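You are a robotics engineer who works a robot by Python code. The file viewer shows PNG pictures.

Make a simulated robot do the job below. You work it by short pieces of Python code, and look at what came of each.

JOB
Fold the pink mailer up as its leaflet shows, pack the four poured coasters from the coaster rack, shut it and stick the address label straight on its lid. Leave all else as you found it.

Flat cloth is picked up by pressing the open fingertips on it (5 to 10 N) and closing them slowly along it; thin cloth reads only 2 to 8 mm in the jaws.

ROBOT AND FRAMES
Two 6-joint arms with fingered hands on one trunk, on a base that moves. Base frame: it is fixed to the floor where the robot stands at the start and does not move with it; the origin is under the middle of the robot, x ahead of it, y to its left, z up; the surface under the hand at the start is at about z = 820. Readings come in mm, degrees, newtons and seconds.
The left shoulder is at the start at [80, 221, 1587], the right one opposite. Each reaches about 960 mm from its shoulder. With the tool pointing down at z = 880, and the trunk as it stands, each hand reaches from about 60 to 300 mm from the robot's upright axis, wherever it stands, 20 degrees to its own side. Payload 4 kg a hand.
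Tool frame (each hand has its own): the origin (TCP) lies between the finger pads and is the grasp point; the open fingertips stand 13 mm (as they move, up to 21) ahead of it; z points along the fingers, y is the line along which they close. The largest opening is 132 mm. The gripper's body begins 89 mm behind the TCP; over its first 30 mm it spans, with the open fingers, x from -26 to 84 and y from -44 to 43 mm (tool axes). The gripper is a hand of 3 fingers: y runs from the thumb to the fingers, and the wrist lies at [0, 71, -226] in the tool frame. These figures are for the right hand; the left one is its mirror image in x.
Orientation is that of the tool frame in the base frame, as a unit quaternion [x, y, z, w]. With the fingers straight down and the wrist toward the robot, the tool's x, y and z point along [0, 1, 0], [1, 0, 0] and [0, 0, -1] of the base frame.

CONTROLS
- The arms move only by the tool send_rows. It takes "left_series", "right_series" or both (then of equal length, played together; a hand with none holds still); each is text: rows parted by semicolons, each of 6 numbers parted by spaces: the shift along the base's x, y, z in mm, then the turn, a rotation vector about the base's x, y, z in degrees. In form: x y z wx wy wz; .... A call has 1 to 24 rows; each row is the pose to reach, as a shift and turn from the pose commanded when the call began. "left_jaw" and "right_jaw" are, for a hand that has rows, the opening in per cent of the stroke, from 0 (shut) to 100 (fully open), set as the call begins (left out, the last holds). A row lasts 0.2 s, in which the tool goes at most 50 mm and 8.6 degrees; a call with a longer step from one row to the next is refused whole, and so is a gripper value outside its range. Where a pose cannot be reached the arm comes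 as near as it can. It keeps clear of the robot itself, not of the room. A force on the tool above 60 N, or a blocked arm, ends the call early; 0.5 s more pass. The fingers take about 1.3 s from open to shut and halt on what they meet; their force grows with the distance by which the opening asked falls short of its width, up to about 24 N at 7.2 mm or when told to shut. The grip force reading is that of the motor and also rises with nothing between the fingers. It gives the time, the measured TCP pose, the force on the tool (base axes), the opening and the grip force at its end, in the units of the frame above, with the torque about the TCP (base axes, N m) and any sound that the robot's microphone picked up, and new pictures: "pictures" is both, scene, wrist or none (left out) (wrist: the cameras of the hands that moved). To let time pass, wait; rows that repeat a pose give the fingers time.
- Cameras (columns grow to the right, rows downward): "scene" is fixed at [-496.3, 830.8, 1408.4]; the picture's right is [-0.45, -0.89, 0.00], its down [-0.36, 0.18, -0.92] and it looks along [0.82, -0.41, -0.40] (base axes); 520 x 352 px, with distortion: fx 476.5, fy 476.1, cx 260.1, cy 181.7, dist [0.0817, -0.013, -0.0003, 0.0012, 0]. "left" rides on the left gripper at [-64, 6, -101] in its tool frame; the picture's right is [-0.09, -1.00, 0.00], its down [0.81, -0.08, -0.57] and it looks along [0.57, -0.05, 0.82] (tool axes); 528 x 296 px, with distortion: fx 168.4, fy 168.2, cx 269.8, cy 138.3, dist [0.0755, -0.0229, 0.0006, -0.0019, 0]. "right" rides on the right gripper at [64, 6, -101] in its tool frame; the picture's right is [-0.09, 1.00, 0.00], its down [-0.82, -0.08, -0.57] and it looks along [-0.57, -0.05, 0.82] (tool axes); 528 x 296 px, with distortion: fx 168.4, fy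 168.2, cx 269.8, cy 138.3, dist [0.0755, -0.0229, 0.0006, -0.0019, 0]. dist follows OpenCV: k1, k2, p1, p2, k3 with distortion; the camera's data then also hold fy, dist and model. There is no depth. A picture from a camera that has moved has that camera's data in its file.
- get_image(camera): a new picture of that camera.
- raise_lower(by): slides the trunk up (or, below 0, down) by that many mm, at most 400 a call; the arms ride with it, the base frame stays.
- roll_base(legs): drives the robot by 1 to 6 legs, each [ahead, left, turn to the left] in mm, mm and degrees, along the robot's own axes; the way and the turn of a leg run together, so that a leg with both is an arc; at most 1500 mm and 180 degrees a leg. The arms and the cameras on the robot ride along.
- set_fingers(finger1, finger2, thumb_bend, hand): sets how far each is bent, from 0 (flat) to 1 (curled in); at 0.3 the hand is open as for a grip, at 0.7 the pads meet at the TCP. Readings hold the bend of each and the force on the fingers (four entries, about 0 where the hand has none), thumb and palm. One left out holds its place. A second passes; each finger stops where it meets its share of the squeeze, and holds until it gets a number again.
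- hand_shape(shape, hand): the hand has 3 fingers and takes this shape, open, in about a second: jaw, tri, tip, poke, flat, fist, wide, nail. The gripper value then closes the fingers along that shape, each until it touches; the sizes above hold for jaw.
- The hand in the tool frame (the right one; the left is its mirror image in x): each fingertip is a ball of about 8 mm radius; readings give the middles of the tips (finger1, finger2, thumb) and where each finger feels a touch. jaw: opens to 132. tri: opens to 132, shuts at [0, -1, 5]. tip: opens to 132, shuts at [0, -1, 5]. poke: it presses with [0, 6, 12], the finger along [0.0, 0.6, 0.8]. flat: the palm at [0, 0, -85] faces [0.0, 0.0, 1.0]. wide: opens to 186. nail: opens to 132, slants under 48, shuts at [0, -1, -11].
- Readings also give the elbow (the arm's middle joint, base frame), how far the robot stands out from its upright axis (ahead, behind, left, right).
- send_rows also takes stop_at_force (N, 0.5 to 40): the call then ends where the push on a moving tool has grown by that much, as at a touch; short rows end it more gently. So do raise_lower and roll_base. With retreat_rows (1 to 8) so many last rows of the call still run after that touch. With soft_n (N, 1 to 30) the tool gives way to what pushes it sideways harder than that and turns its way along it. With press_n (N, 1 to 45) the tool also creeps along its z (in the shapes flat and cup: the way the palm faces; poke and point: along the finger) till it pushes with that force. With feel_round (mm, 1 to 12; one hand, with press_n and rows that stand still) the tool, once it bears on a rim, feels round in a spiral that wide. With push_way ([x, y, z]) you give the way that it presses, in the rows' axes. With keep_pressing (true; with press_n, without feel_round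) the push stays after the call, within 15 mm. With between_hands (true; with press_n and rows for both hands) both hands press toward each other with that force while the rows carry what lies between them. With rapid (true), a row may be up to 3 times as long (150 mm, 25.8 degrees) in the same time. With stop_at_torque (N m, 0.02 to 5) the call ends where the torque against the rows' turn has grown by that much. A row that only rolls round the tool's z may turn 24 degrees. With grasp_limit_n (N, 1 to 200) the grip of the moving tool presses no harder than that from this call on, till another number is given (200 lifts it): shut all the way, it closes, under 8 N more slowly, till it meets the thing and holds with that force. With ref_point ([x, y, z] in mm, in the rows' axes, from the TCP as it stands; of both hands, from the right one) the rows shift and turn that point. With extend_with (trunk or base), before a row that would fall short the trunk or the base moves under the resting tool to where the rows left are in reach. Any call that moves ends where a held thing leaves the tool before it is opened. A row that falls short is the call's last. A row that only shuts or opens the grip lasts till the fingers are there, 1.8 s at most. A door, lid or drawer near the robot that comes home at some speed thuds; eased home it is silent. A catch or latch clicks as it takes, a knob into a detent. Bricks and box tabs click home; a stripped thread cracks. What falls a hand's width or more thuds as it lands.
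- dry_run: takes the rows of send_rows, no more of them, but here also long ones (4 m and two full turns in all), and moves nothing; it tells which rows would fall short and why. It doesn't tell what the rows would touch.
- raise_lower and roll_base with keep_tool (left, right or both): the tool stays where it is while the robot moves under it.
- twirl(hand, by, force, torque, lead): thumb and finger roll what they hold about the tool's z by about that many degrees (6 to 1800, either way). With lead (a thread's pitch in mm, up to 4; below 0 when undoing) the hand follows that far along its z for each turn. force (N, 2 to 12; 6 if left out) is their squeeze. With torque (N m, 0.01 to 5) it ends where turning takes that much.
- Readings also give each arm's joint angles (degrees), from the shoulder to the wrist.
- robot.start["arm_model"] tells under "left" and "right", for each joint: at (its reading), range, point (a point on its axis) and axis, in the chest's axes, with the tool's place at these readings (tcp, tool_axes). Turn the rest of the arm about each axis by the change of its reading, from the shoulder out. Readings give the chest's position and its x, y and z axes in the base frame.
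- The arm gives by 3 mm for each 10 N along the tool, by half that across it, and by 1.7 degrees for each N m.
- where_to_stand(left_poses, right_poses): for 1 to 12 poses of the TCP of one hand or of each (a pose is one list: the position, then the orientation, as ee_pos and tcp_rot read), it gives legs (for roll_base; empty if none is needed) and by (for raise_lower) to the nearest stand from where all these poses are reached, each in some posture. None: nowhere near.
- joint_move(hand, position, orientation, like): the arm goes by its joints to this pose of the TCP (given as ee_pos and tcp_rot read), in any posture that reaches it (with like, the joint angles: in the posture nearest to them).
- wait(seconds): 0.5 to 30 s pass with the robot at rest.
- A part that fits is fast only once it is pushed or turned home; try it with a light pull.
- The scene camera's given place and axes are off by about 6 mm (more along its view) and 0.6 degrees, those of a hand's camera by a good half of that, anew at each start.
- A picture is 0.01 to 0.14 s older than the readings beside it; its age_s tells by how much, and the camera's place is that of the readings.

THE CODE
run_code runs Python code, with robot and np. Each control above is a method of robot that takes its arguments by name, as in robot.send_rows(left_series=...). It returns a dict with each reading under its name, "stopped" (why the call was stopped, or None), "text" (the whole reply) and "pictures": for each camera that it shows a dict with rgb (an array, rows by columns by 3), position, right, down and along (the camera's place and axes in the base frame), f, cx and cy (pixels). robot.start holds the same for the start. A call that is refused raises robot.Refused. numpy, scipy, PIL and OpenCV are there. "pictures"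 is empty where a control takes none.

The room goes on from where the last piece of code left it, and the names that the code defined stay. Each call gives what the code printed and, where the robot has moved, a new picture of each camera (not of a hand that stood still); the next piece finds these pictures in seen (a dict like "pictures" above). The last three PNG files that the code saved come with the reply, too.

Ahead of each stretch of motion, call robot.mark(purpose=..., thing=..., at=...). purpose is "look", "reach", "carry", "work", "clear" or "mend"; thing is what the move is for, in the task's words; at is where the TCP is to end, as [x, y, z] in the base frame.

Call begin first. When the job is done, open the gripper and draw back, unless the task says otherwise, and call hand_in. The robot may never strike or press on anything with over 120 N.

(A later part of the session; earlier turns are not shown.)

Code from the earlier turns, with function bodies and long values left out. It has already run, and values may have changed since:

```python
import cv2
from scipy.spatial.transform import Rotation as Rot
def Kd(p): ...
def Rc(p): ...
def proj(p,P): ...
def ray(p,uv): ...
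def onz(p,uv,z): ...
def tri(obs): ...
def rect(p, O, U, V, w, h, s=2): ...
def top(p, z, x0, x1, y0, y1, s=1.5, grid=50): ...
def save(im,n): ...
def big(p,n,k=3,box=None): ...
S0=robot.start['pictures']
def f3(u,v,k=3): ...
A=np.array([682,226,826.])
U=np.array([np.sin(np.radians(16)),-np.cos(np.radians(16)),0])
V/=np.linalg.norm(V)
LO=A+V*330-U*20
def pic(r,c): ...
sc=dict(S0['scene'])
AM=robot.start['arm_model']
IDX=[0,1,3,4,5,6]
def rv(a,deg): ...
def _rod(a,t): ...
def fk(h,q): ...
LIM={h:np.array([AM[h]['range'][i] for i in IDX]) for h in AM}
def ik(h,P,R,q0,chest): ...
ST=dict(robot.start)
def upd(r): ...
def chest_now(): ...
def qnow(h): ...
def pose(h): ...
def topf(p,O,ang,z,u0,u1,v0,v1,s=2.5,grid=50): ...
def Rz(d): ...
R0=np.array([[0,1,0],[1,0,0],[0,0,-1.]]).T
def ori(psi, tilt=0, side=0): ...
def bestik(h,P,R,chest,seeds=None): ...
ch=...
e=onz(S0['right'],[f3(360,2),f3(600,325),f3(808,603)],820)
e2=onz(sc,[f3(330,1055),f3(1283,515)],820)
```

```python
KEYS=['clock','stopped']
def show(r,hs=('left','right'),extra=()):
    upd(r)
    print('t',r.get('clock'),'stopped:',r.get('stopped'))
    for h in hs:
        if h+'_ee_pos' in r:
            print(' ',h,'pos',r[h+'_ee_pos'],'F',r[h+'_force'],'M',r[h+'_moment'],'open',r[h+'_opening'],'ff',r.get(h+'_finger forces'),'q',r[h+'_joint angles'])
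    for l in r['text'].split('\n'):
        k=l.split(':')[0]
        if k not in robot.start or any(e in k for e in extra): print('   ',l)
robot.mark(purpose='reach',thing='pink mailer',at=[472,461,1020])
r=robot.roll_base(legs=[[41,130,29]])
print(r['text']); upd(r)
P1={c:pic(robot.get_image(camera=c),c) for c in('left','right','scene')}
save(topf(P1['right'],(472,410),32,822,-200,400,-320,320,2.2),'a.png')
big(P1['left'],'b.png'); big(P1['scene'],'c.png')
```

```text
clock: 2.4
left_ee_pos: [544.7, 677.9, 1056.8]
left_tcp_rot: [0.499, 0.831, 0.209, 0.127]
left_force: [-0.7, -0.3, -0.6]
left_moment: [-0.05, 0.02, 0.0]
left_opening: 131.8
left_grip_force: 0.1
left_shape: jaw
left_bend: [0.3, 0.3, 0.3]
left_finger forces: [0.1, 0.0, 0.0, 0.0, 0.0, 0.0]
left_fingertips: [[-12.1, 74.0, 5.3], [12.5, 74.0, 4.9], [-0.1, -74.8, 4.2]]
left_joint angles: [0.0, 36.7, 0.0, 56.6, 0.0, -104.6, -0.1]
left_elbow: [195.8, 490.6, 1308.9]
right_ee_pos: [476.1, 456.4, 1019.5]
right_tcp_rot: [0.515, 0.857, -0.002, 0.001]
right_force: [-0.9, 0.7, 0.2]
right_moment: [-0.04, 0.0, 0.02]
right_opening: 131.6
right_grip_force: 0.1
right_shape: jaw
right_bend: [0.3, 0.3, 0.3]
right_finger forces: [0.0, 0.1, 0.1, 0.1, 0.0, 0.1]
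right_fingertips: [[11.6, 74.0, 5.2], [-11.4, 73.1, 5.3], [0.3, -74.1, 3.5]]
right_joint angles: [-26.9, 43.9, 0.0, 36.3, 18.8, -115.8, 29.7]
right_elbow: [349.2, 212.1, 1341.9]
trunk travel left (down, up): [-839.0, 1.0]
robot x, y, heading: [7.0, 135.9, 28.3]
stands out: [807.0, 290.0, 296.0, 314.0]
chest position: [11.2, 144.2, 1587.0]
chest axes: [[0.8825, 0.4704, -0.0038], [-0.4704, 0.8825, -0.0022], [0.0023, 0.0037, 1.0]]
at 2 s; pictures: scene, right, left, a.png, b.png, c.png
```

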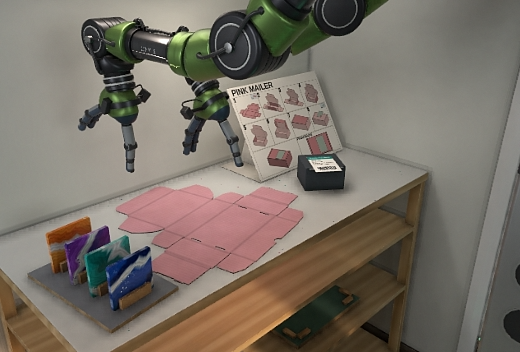

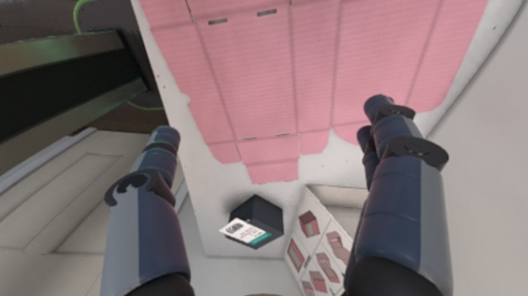

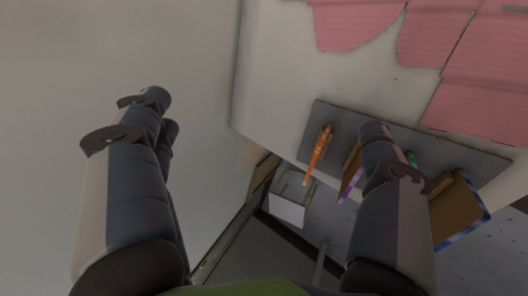

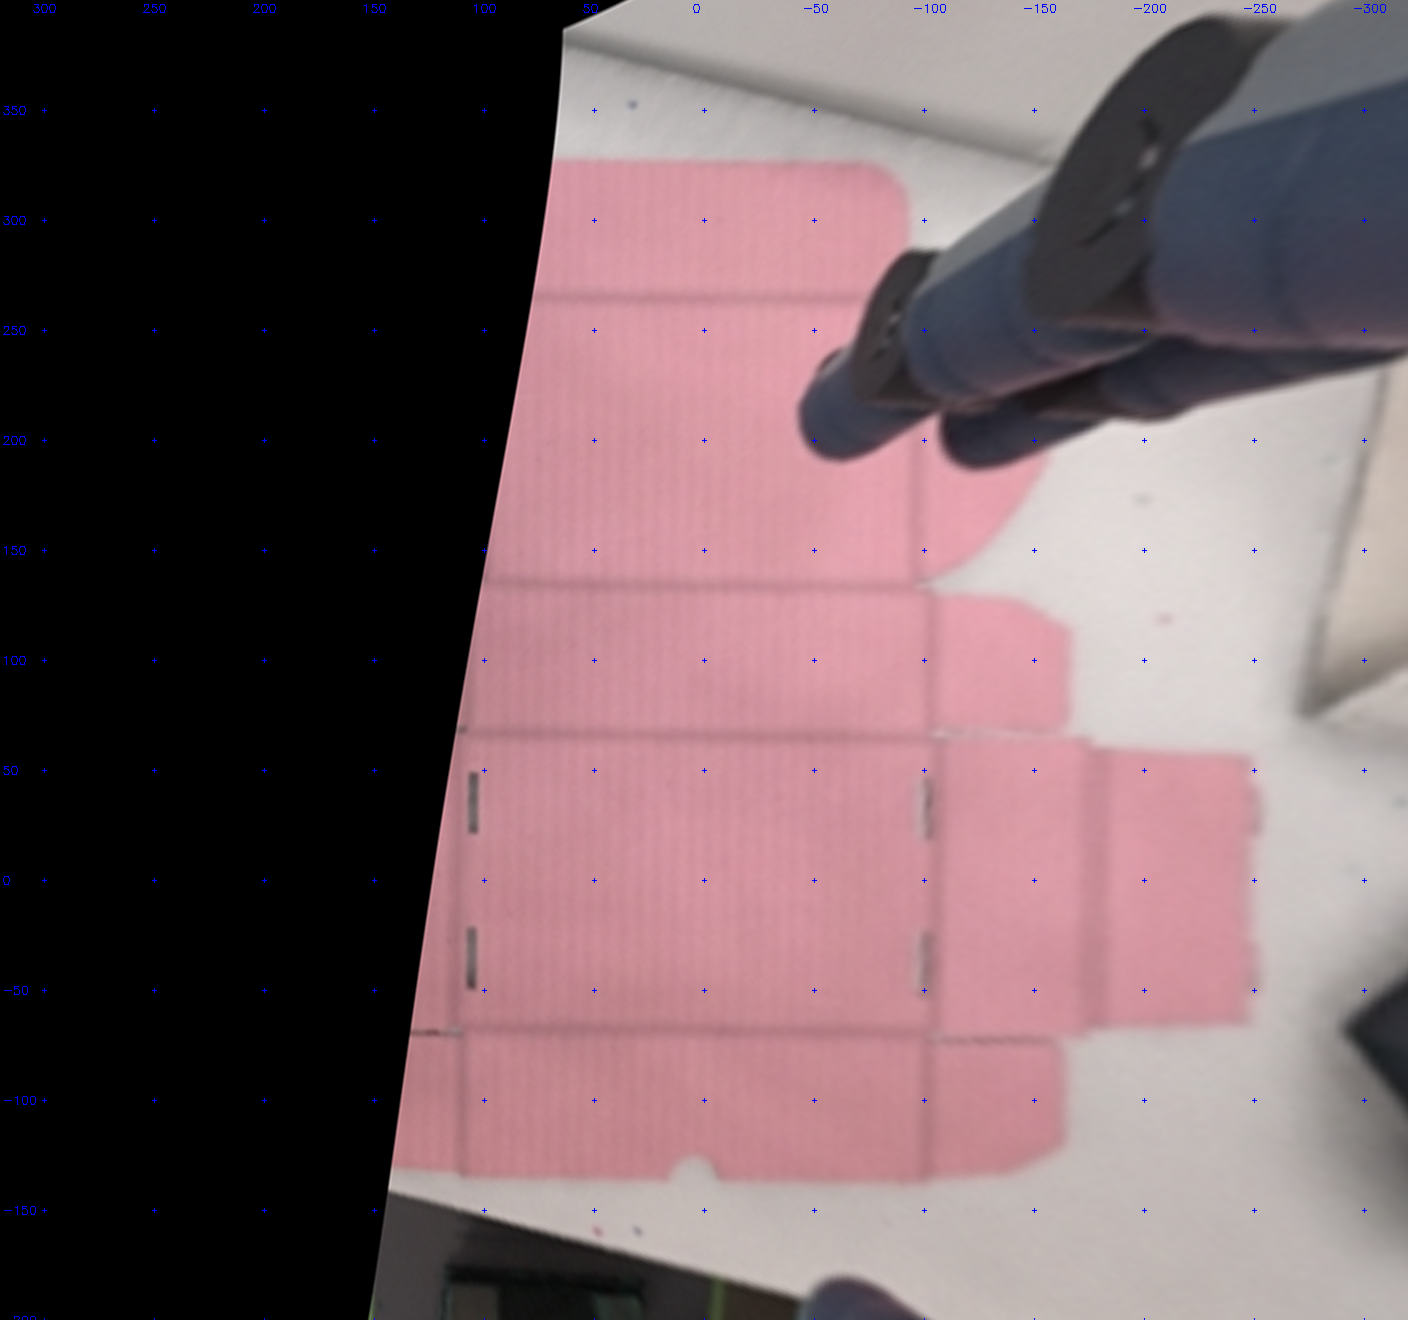

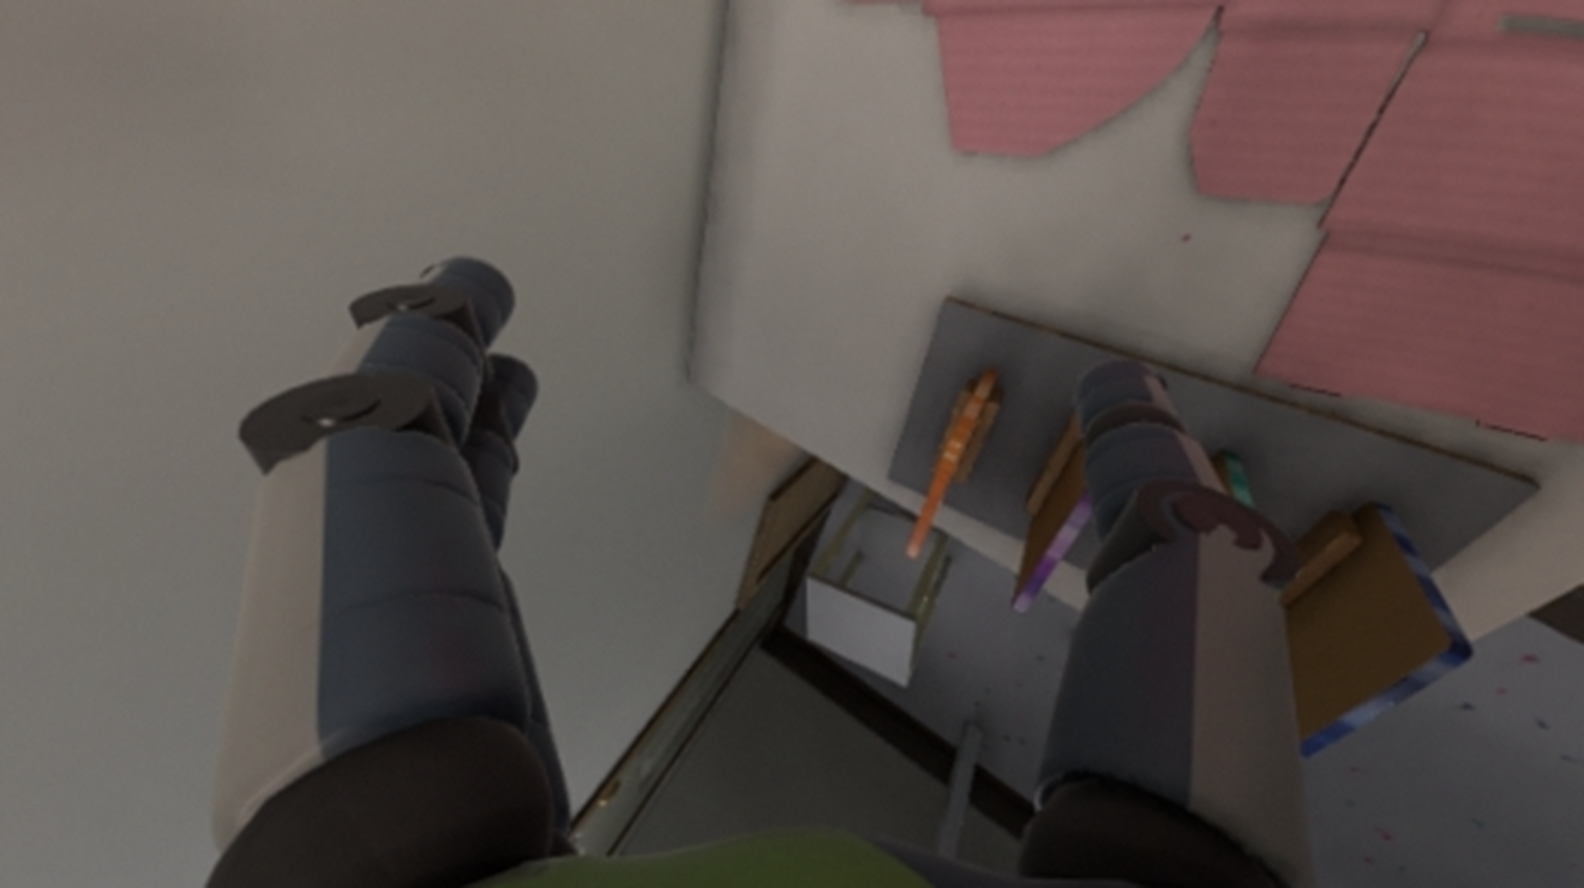

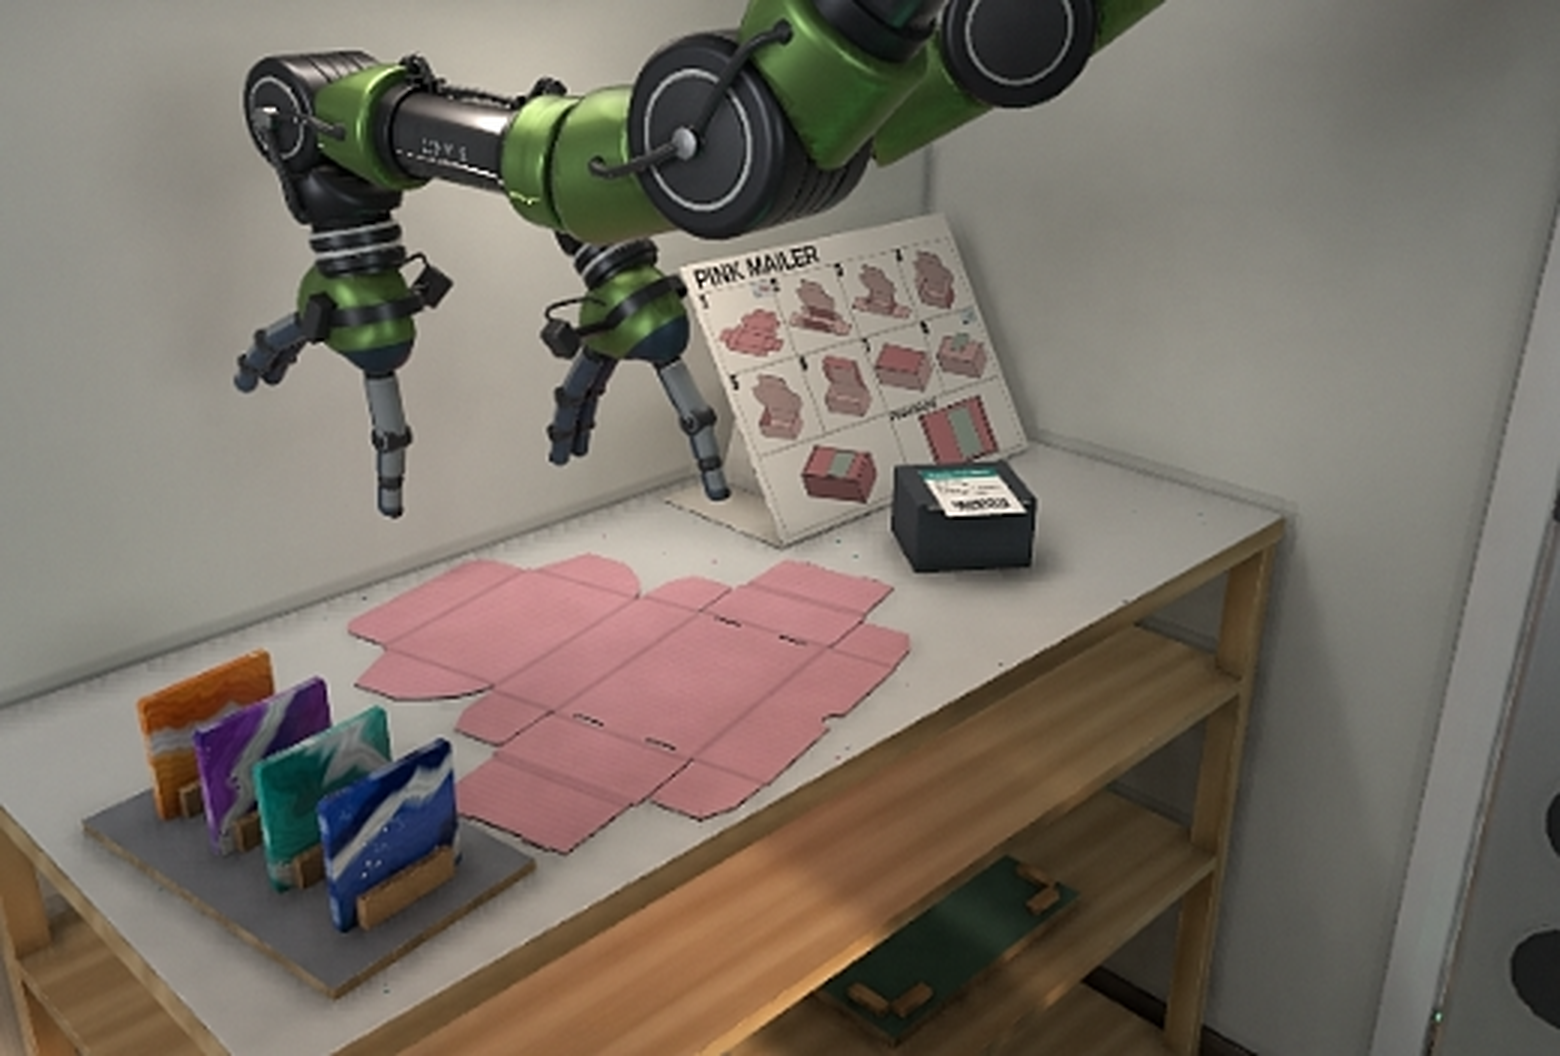

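```python
def avg(c,n=5):
    ps=[pic(robot.get_image(camera=c),c) for i in range(n)]
    p=dict(ps[-1]); p['rgb']=np.mean([q['rgb'].astype(float) for q in ps],0).round().astype(np.uint8); return p
P1={c:avg(c) for c in('left','right','scene')}
save(rect(P1['scene'],LO,U,-V,420,340,3.5),'a.png')
save(topf(P1['left'],(472,410),32,822,-150,400,-50,500,2.2),'b.png')
big(P1['scene'],'c.png',8,(15,200,195,340))
```

```text
at 2 s; pictures: a.png, b.png, c.png
```

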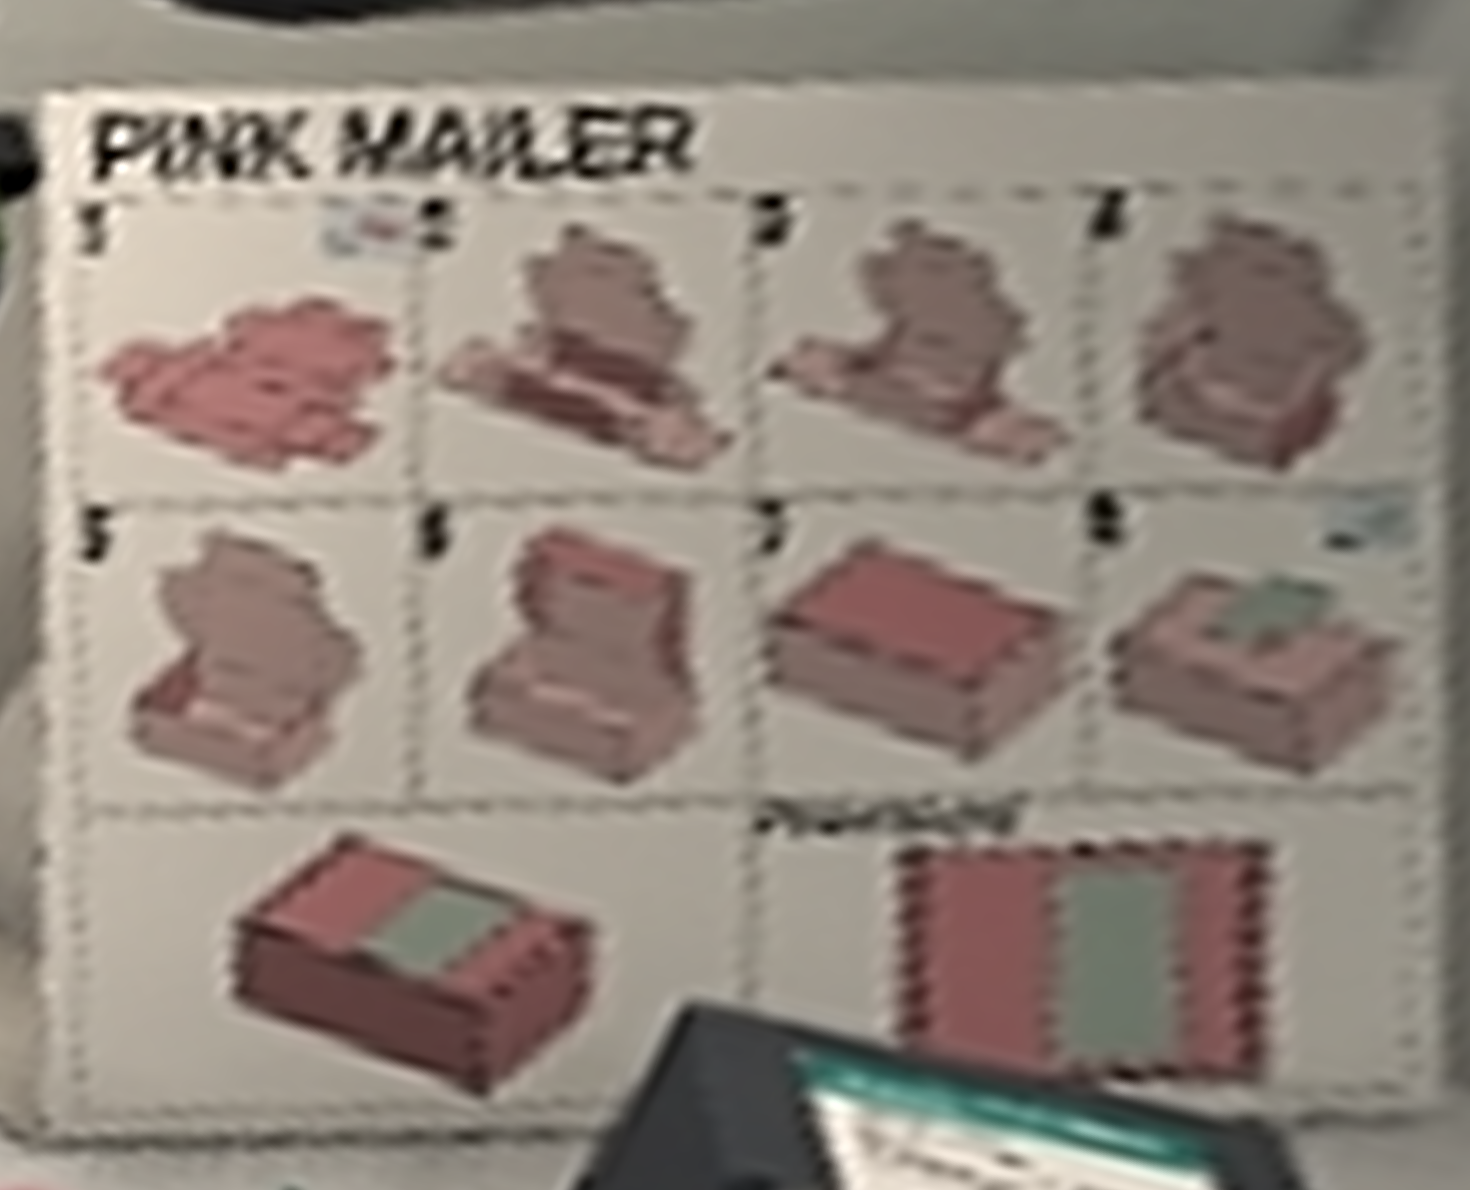

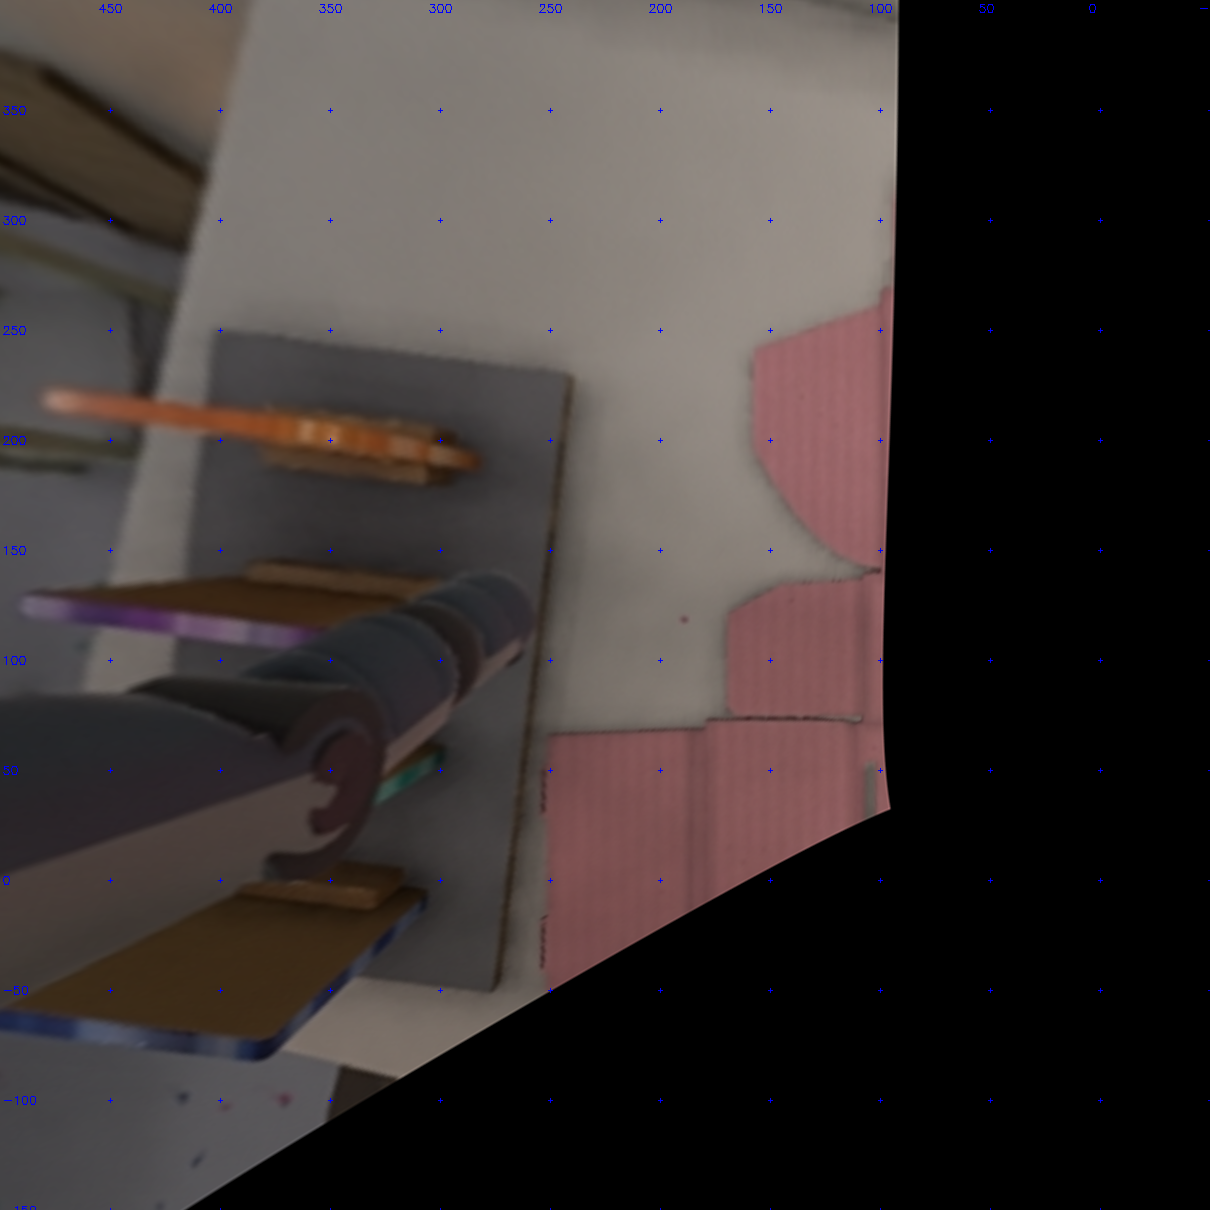

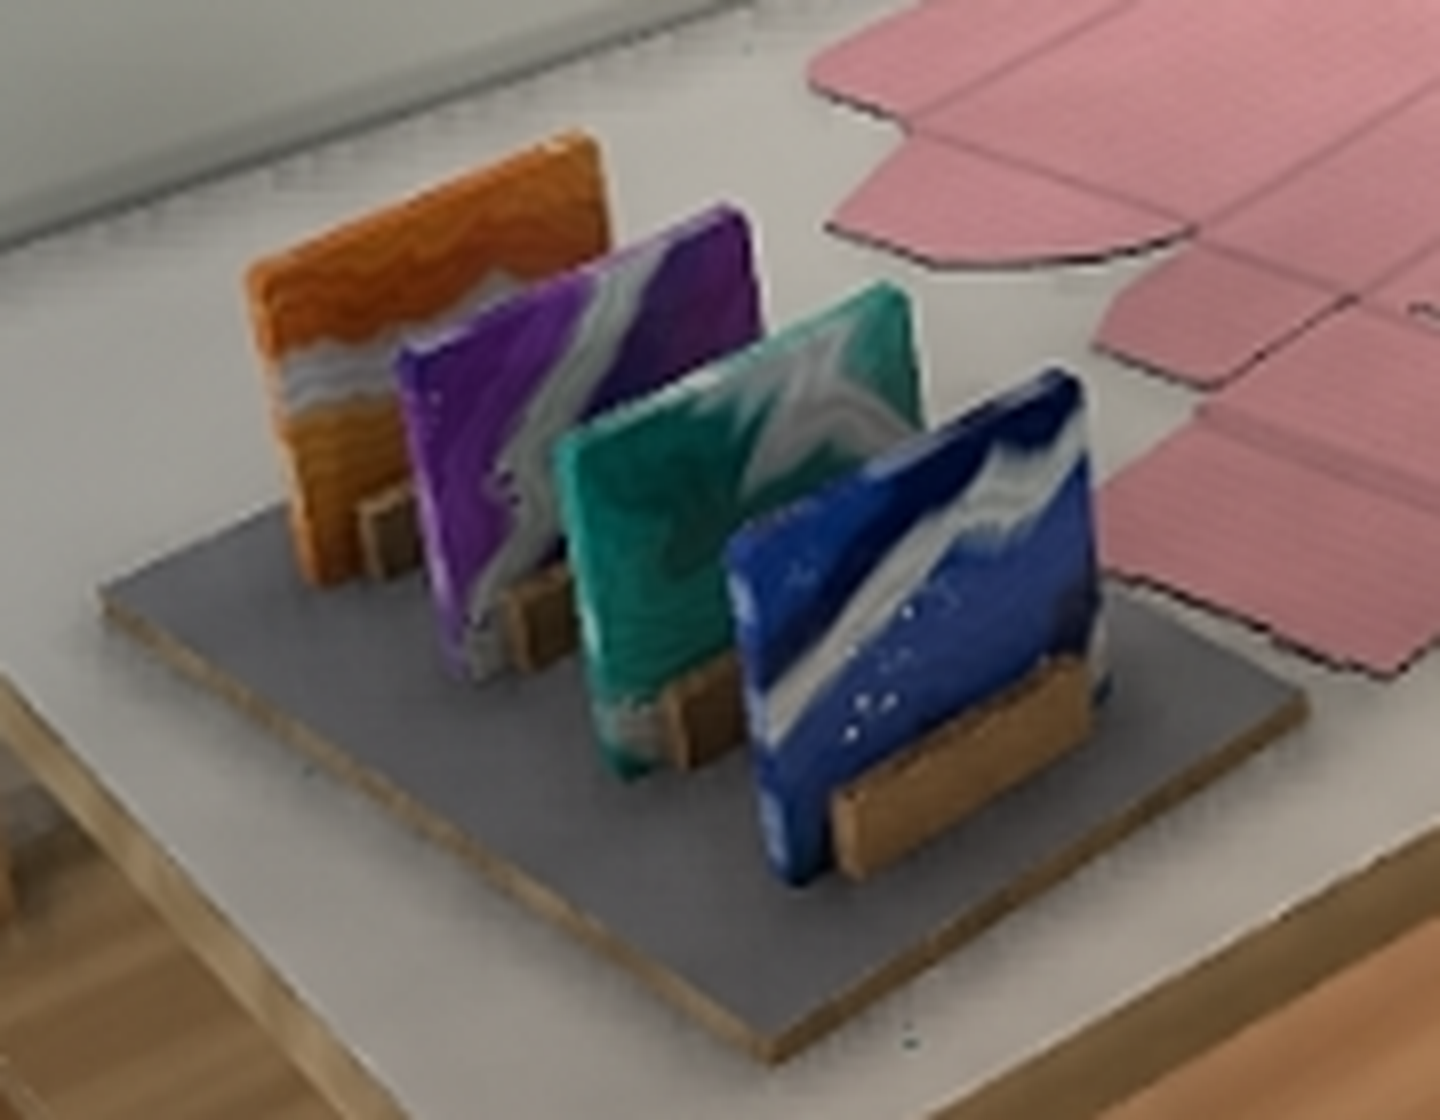

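```python
BO=np.array([472.,410,0]); BA=32.0
def setframe(du,dv,da):
    global BO,BA
    BO=BO+Rz(BA)@np.array([du,dv,0]); BA+=da
setframe(-0.8,2.8,-0.4)
ZT=820.
def W(p): return BO+Rz(BA)@np.array(p,float)+np.array([0,0,ZT])   # box frame (z over table) -> base
def Bx(P): return (np.array(P,float)-BO-np.array([0,0,ZT]))@Rz(BA)
def WR(R): return Rz(BA)@R
def bpose(h):
    P,R=pose(h); return Bx(P),Rz(BA).T@R
print(BO,BA,bpose('left'),bpose('right'),Bx(ST['chest position']))
robot.mark(purpose='reach',thing='pink mailer',at=list(W([-150,60,60])))
r=robot.hand_shape(shape='nail',hand='left'); print(r['text']); upd(r)
big(avg('left',2),'a.png')
```

```text
[469.83778758 411.95059926   0.        ] 31.6 (array([203.11590035, 187.28952354, 236.8       ]), array([[ 0.06286189,  0.87864088,  0.47332715],
       [ 0.99801912, -0.05415735, -0.03201275],
       [-0.00249357,  0.47440192, -0.88030483]])) (array([ 28.6245545 ,  34.57744077, 199.5       ]), array([[ 0.06289242,  0.99801684, -0.00263147],
       [ 0.99801317, -0.06290172, -0.00361686],
       [-0.00377521, -0.00239877, -0.99999   ]])) [-530.93169703   12.26933962  767.        ]
clock: 3.3
left_ee_pos: [546.2, 675.4, 1056.9]
left_tcp_rot: [0.499, 0.831, 0.21, 0.128]
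left_force: [-1.1, -1.0, -0.6]
left_moment: [0.02, 0.02, 0.05]
left_opening: 131.8
left_grip_force: 0.0
left_shape: nail
left_bend: [0.3, 0.3, 0.3]
left_finger forces: [0.2, 0.0, 0.1, 0.0, 0.1, 0.1]
left_fingertips: [[-12.1, 74.0, 5.3], [12.5, 74.0, 4.9], [-0.1, -74.8, 4.2]]
left_joint angles: [0.0, 36.7, 0.0, 56.7, 0.0, -104.6, -0.1]
left_elbow: [195.8, 490.6, 1308.9]
right_ee_pos: [478.5, 455.7, 1020.0]
right_tcp_rot: [0.515, 0.857, -0.001, 0.001]
right_force: [-0.1, 0.1, -0.9]
right_moment: [-0.03, 0.01, 0.07]
right_opening: 131.6
right_grip_force: 0.0
right_shape: jaw
right_bend: [0.3, 0.3, 0.3]
right_finger forces: [0.1, 0.1, 0.0, 0.0, 0.0, 0.0]
right_fingertips: [[11.6, 74.0, 5.2], [-11.4, 73.1, 5.3], [0.3, -74.1, 3.5]]
right_joint angles: [-26.9, 43.9, 0.0, 36.4, 18.7, -115.8, 29.7]
right_elbow: [349.2, 212.1, 1341.9]
trunk travel left (down, up): [-839.0, 1.0]
robot x, y, heading: [7.1, 135.8, 28.2]
stands out: [807.0, 290.0, 294.0, 316.0]
chest position: [11.4, 142.3, 1586.7]
chest axes: [[0.8826, 0.4701, -0.0035], [-0.4701, 0.8826, -0.0008], [0.0027, 0.0023, 1.0]]
at 3 s; pictures: scene, a.png
```

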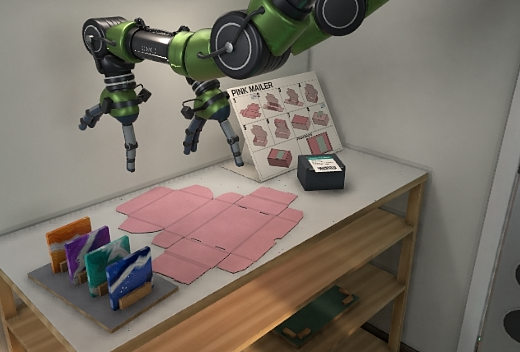

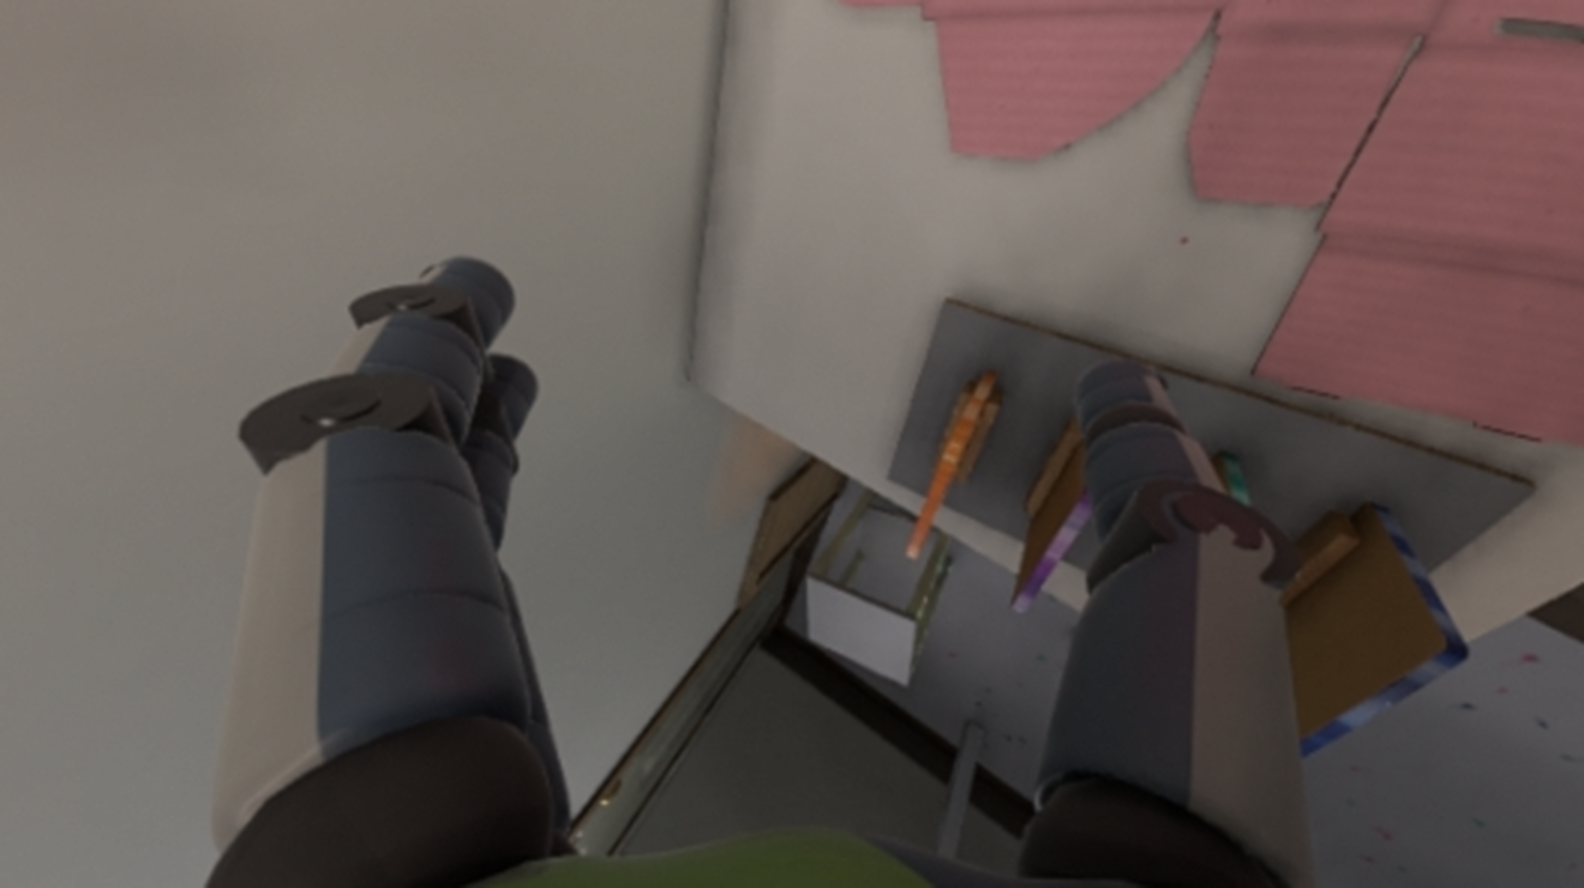

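```python
from scipy.spatial.transform import Slerp
CMD={h:pose(h) for h in('left','right')}
def sync(h): CMD[h]=pose(h)
def cmdb(h): return Bx(CMD[h][0]),Rz(BA).T@CMD[h][1]
def ang(Ra,Rb): return np.degrees(np.linalg.norm(Rot.from_matrix(Rb@Ra.T).as_rotvec()))
def path(h,wps,n=None,step=40,astep=8.0,ease=True,start=None):
    # wps: box-frame (p,R) list -> list of n poses (box frame), even pace
    ps=[start or cmdb(h)]+[(np.array(p,float),R) for p,R in wps]
    d=[max(np.linalg.norm(b[0]-a[0])/step,ang(a[1],b[1])/astep,1e-4) for a,b in zip(ps,ps[1:])]
    s=np.r_[0,np.cumsum(d)]
    if n is None: n=max(1,int(np.ceil(s[-1]-1e-6)))
    t=np.arange(1,n+1)/n*s[-1]; t[-1]=s[-1]
    sl=Slerp(s,Rot.from_matrix([p[1] for p in ps]))
    Pp=np.array([p[0] for p in ps])
    return [(np.array([np.interp(x,s,Pp[:,k]) for k in range(3)]),sl(x).as_matrix()) for x in t]
def series(h,poses):
    P0,Q0=CMD[h]; rows=[]
    for p,R in poses:
        d=W(p)-P0; w=np.degrees(Rot.from_matrix(WR(R)@Q0.T).as_rotvec())
        rows.append(' '.join('%.2f'%x for x in np.r_[d,w]))
    return '; '.join(rows)
def caps(h,p,R,q=None,chest=None):
    sg=1 if h=='right' else -1
    T=lambda a: p+R@(np.array(a,float)*[sg,1,1])
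    C={'palm':(T([0,-12,-110]),T([0,12,-110]),33),'cam':(T([66,6,-106]),T([68,6,-112]),20),'neck':(T([0,10,-150]),T([0,71,-226]),38),'wrist':(T([0,71,-226]),T([0,71,-226]),58),
       'fing':(T([0,38,-85]),T([0,36,-30]),22),'thumb':(T([0,-38,-85]),T([0,-36,-30]),14)}
    if q is not None:
        pts=fk(h,q)[2]; e=Bx(chest[0]+chest[1]@pts[2]); C['fore']=(e,T([0,71,-226]),50)
    return C
def segd(a0,a1,b0,b1):
    t=np.linspace(0,1,15)[:,None]; A=a0+(a1-a0)*t; B=b0+(b1-b0)*t
    return np.linalg.norm(A[:,None]-B[None],axis=2).min()
def obst():
    O={}
    g=lambda x,y,z: Bx([x,y,z])
    # point clouds of things to leave alone
    lf=[Bx(A+U*a+V*b) for a in np.linspace(-8,400,25) for b in np.linspace(0,305,20)]
    O['leaflet']=np.array(lf)
    dc=np.array([[672,104],[631,-4],[530,30],[568,137]])
    O['disp']=np.array([g(*(dc[0]+(dc[1]-dc[0])*a+(dc[3]-dc[0])*b),z) for a in np.linspace(0,1,8) for b in np.linspace(0,1.35,10) for z in(860,902)])
    O['coast']=np.array([Bx([0,0,0])*0+c for c in COAST]) if len(COAST) else np.array([[1e4,0,0]])
    return O
COAST_W=[W([u+dv*0.12,v+dv,z]) for u,v in[(-5,350),(62,342),(130,334),(197,326)] for dv in np.linspace(-52,52,8) for z in(30,70,110)]
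def check(L=None,Rr=None,dz=0,verbose=True):
    global COAST
    COAST=[Bx(c) for c in COAST_W]
    ch=chest_now(); ch=(ch[0]+[0,0,dz],ch[1]); O=obst()
    n=max(len(L or []),len(Rr or []))
    seq={'left':L or [cmdb('left')]*n,'right':Rr or [cmdb('right')]*n}
    q={h:qnow(h) for h in seq}; res={}
    def note(k,v,i):
        if k not in res or v<res[k][0]: res[k]=(round(float(v),1),i)
    nW=np.array([np.cos(np.radians(18.4)),np.sin(np.radians(18.4)),0])
    for i in range(n):
        C={}
        for h in seq:
            p,R=seq[h][min(i,len(seq[h])-1)]
            q[h],e,m=ik(h,W(p),WR(R),q[h],ch)
            mm=np.minimum(q[h]-LIM[h][:,0],LIM[h][:,1]-q[h]); note(h+' margin',m,(i,int(IDX[mm.argmin()])+1)); note(h+' -err',-e,i)
            C[h]=caps(h,p,R,q[h],ch)
            for k,(a,b,r) in C[h].items():
                S=a+(b-a)*np.linspace(0,1,10)[:,None]
                for o,pc in O.items(): note(h+' '+o,np.linalg.norm(S[:,None]-pc[None],axis=2).min()-r,(i,k))
                note(h+' wall',935-max(W(a)@nW,W(b)@nW)-r,(i,k))
                if k not in('fing','thumb'): note(h+' table',min(a[2],b[2])-r,(i,k))
        for k,(a,b,r) in C['left'].items():
            for k2,(c,d,r2) in C['right'].items(): note('hands',segd(a,b,c,d)-r-r2,(i,k,k2))
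    if verbose:
        print({k:v for k,v in res.items() if (v[0]<60 and '-err' not in k) or v[0]<-0.5}); print('  end q',{h:np.round(q[h]).tolist() for h in q})
    return res
def go(L=None,Rr=None,lj=None,rj=None,quiet=False,**kw):
    n=max(len(L or []),len(Rr or []))
    if L: L=L+[L[-1]]*(n-len(L))
    if Rr: Rr=Rr+[Rr[-1]]*(n-len(Rr))
    k=int(np.ceil(n/24)); m=int(np.ceil(n/k))
    for a in range(0,n,m):
        args=dict(kw)
        if L: args['left_series']=series('left',L[a:a+m])
        if Rr: args['right_series']=series('right',Rr[a:a+m])
        if a==0:
            if lj is not None: args['left_jaw']=lj
            if rj is not None: args['right_jaw']=rj
        r=robot.send_rows(**args); upd(r)
        for h,S in(('left',L),('right',Rr)):
            if S:
                p,R=S[a:a+m][-1]; CMD[h]=(W(p),WR(R))
                if r['stopped'] or 'press_n' in kw: sync(h)
        if r['stopped']: break
    if not quiet: rep(r)
    return r
def rep(r):
    print('t',r.get('clock'),'stopped:',r.get('stopped'),'chest z',r['chest position'][2])
    for h in('left','right'):
        p,R=bpose(h); pc,Rc_=cmdb(h)
        print(' ',h,'box',np.round(p,1),'err',np.round(p-pc,1),round(ang(R,Rc_),1),'F',np.round(np.array(r[h+'_force'])@Rz(BA),1),'open',r[h+'_opening'],'ff',r[h+'_finger forces'])
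    for l in r['text'].split('\n'):
        if l.split(':')[0] not in robot.start: print('    ',l)
def tips(h):
    p,R=bpose(h); return p+np.array(ST[h+'_fingertips'])@R.T
def yawpath(p0,p1,a0,a1,n):
    # a=(psi,tilt,side), smooth interpolation of the angles
    out=[]
    for i in range(1,n+1):
        t=i/n; out.append((np.array(p0)*(1-t)+np.array(p1)*t,ori(*(np.array(a0)*(1-t)+np.array(a1)*t))))
    return out
L=path('left',[((120,175,235),ori(40,15)),((-20,130,230),ori(95,0)),((-125,55,225),ori(145,-10))],step=45,astep=8)
Rr=path('right',[((15,-50,215),ori(-50,-5)),((15,-60,215),ori(-95,-20))],n=len(L))
print(len(L)); check(L,Rr)
print(robot.dry_run(left_series=series('left',L),right_series=series('right',Rr))['text'])
```

```text
20
{'left margin': (0.8, (5, 6)), 'right margin': (-1.8, (3, 6)), 'hands': (59.0, (3, 'palm', 'cam'))}
  end q {'left': [-22.0, -19.0, 121.0, 9.0, -53.0, 168.0], 'right': [-5.0, 14.0, 80.0, 60.0, -87.0, 97.0]}
right hand would fall short: row 1, 2, 3, 4, 5, 6, 7, 8 (row 1: joint 5 at its end (1 is at the shoulder); short by 6.0 mm and 2.0 degrees; another posture of the arm reaches the last pose; with extend_with the robot looks for a place from which the rows are in reach)
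left fingertips at the last pose, as now bent (base frame): [[262.0, 409.0, 1028.0], [260.0, 385.0, 1028.0], [407.0, 388.0, 1055.0]]
right fingertips at the last pose, as now bent (base frame): [[553.0, 311.0, 1007.0], [532.0, 301.0, 1007.0], [480.0, 431.0, 1059.0]]
at 3 s; pictures: scene
```

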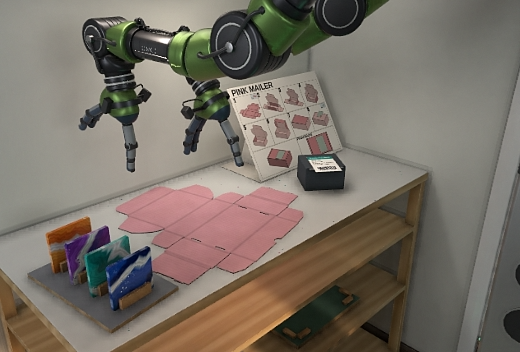

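```python
L=path('left',[((130,175,228),ori(35,20)),((-20,130,228),ori(95,0)),((-125,55,225),ori(138,-10))],step=45,astep=8)
Rr=path('right',[((28,15,192),ori(-22,8)),((15,-45,200),ori(-60,2)),((15,-60,210),ori(-95,-20))],n=len(L))
print(len(L)); check(L,Rr)
d=robot.dry_run(left_series=series('left',L),right_series=series('right',Rr))['text']; print(d)
if 'short' not in d:
    r=go(L,Rr,lj=30,rj=0)
    print(r['left_fingertips'],r['left_bend'],r['right_fingertips'],r['right_bend'])
    P2={c:avg(c,2) for c in('left','right','scene')}
    big(P2['left'],'a.png');big(P2['right'],'b.png');big(P2['scene'],'c.png')
```

```text
19
{'left margin': (3.4, (5, 6)), 'right margin': (0.7, (0, 6)), 'hands': (37.5, (5, 'palm', 'cam'))}
  end q {'left': [-19.0, -19.0, 121.0, 18.0, -55.0, 156.0], 'right': [-5.0, 14.0, 79.0, 60.0, -86.0, 97.0]}
every row is in reach
left fingertips at the last pose, as now bent (base frame): [[264.0, 417.0, 1028.0], [260.0, 394.0, 1028.0], [406.0, 379.0, 1055.0]]
right fingertips at the last pose, as now bent (base frame): [[553.0, 311.0, 1002.0], [532.0, 301.0, 1002.0], [480.0, 431.0, 1054.0]]
t 8.8 stopped: None chest z 1586.5
  left box [-125.6   56.9  225.8] err [-0.6  1.9  0.8] 0.3 F [-0.8  0.   0.6] open 39.8 ff [0.0, 0.0, 0.0, 0.0, 0.1, 0.1]
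  right box [ 13.  -61.4 211.4] err [-2.  -1.4  1.4] 0.1 F [ 0.   0.4 -0.5] open 0.0 ff [0.1, 0.0, 0.0, 0.1, 0.0, 0.0]
     left joints allow a turn about the tool's z of: [90.0, -10.0]
     right joints allow a turn about the tool's z of: [60.0, -50.0]
[[-12.0, 28.2, -11.0], [12.6, 28.5, -11.0], [-0.3, -28.9, -11.9]] [0.62, 0.62, 0.48] [[12.1, 3.0, 4.2], [-12.3, 2.4, 3.8], [0.1, 0.5, 2.2]] [0.72, 0.72, 0.7]
at 9 s; pictures: scene, right, left, a.png, b.png, c.png
```

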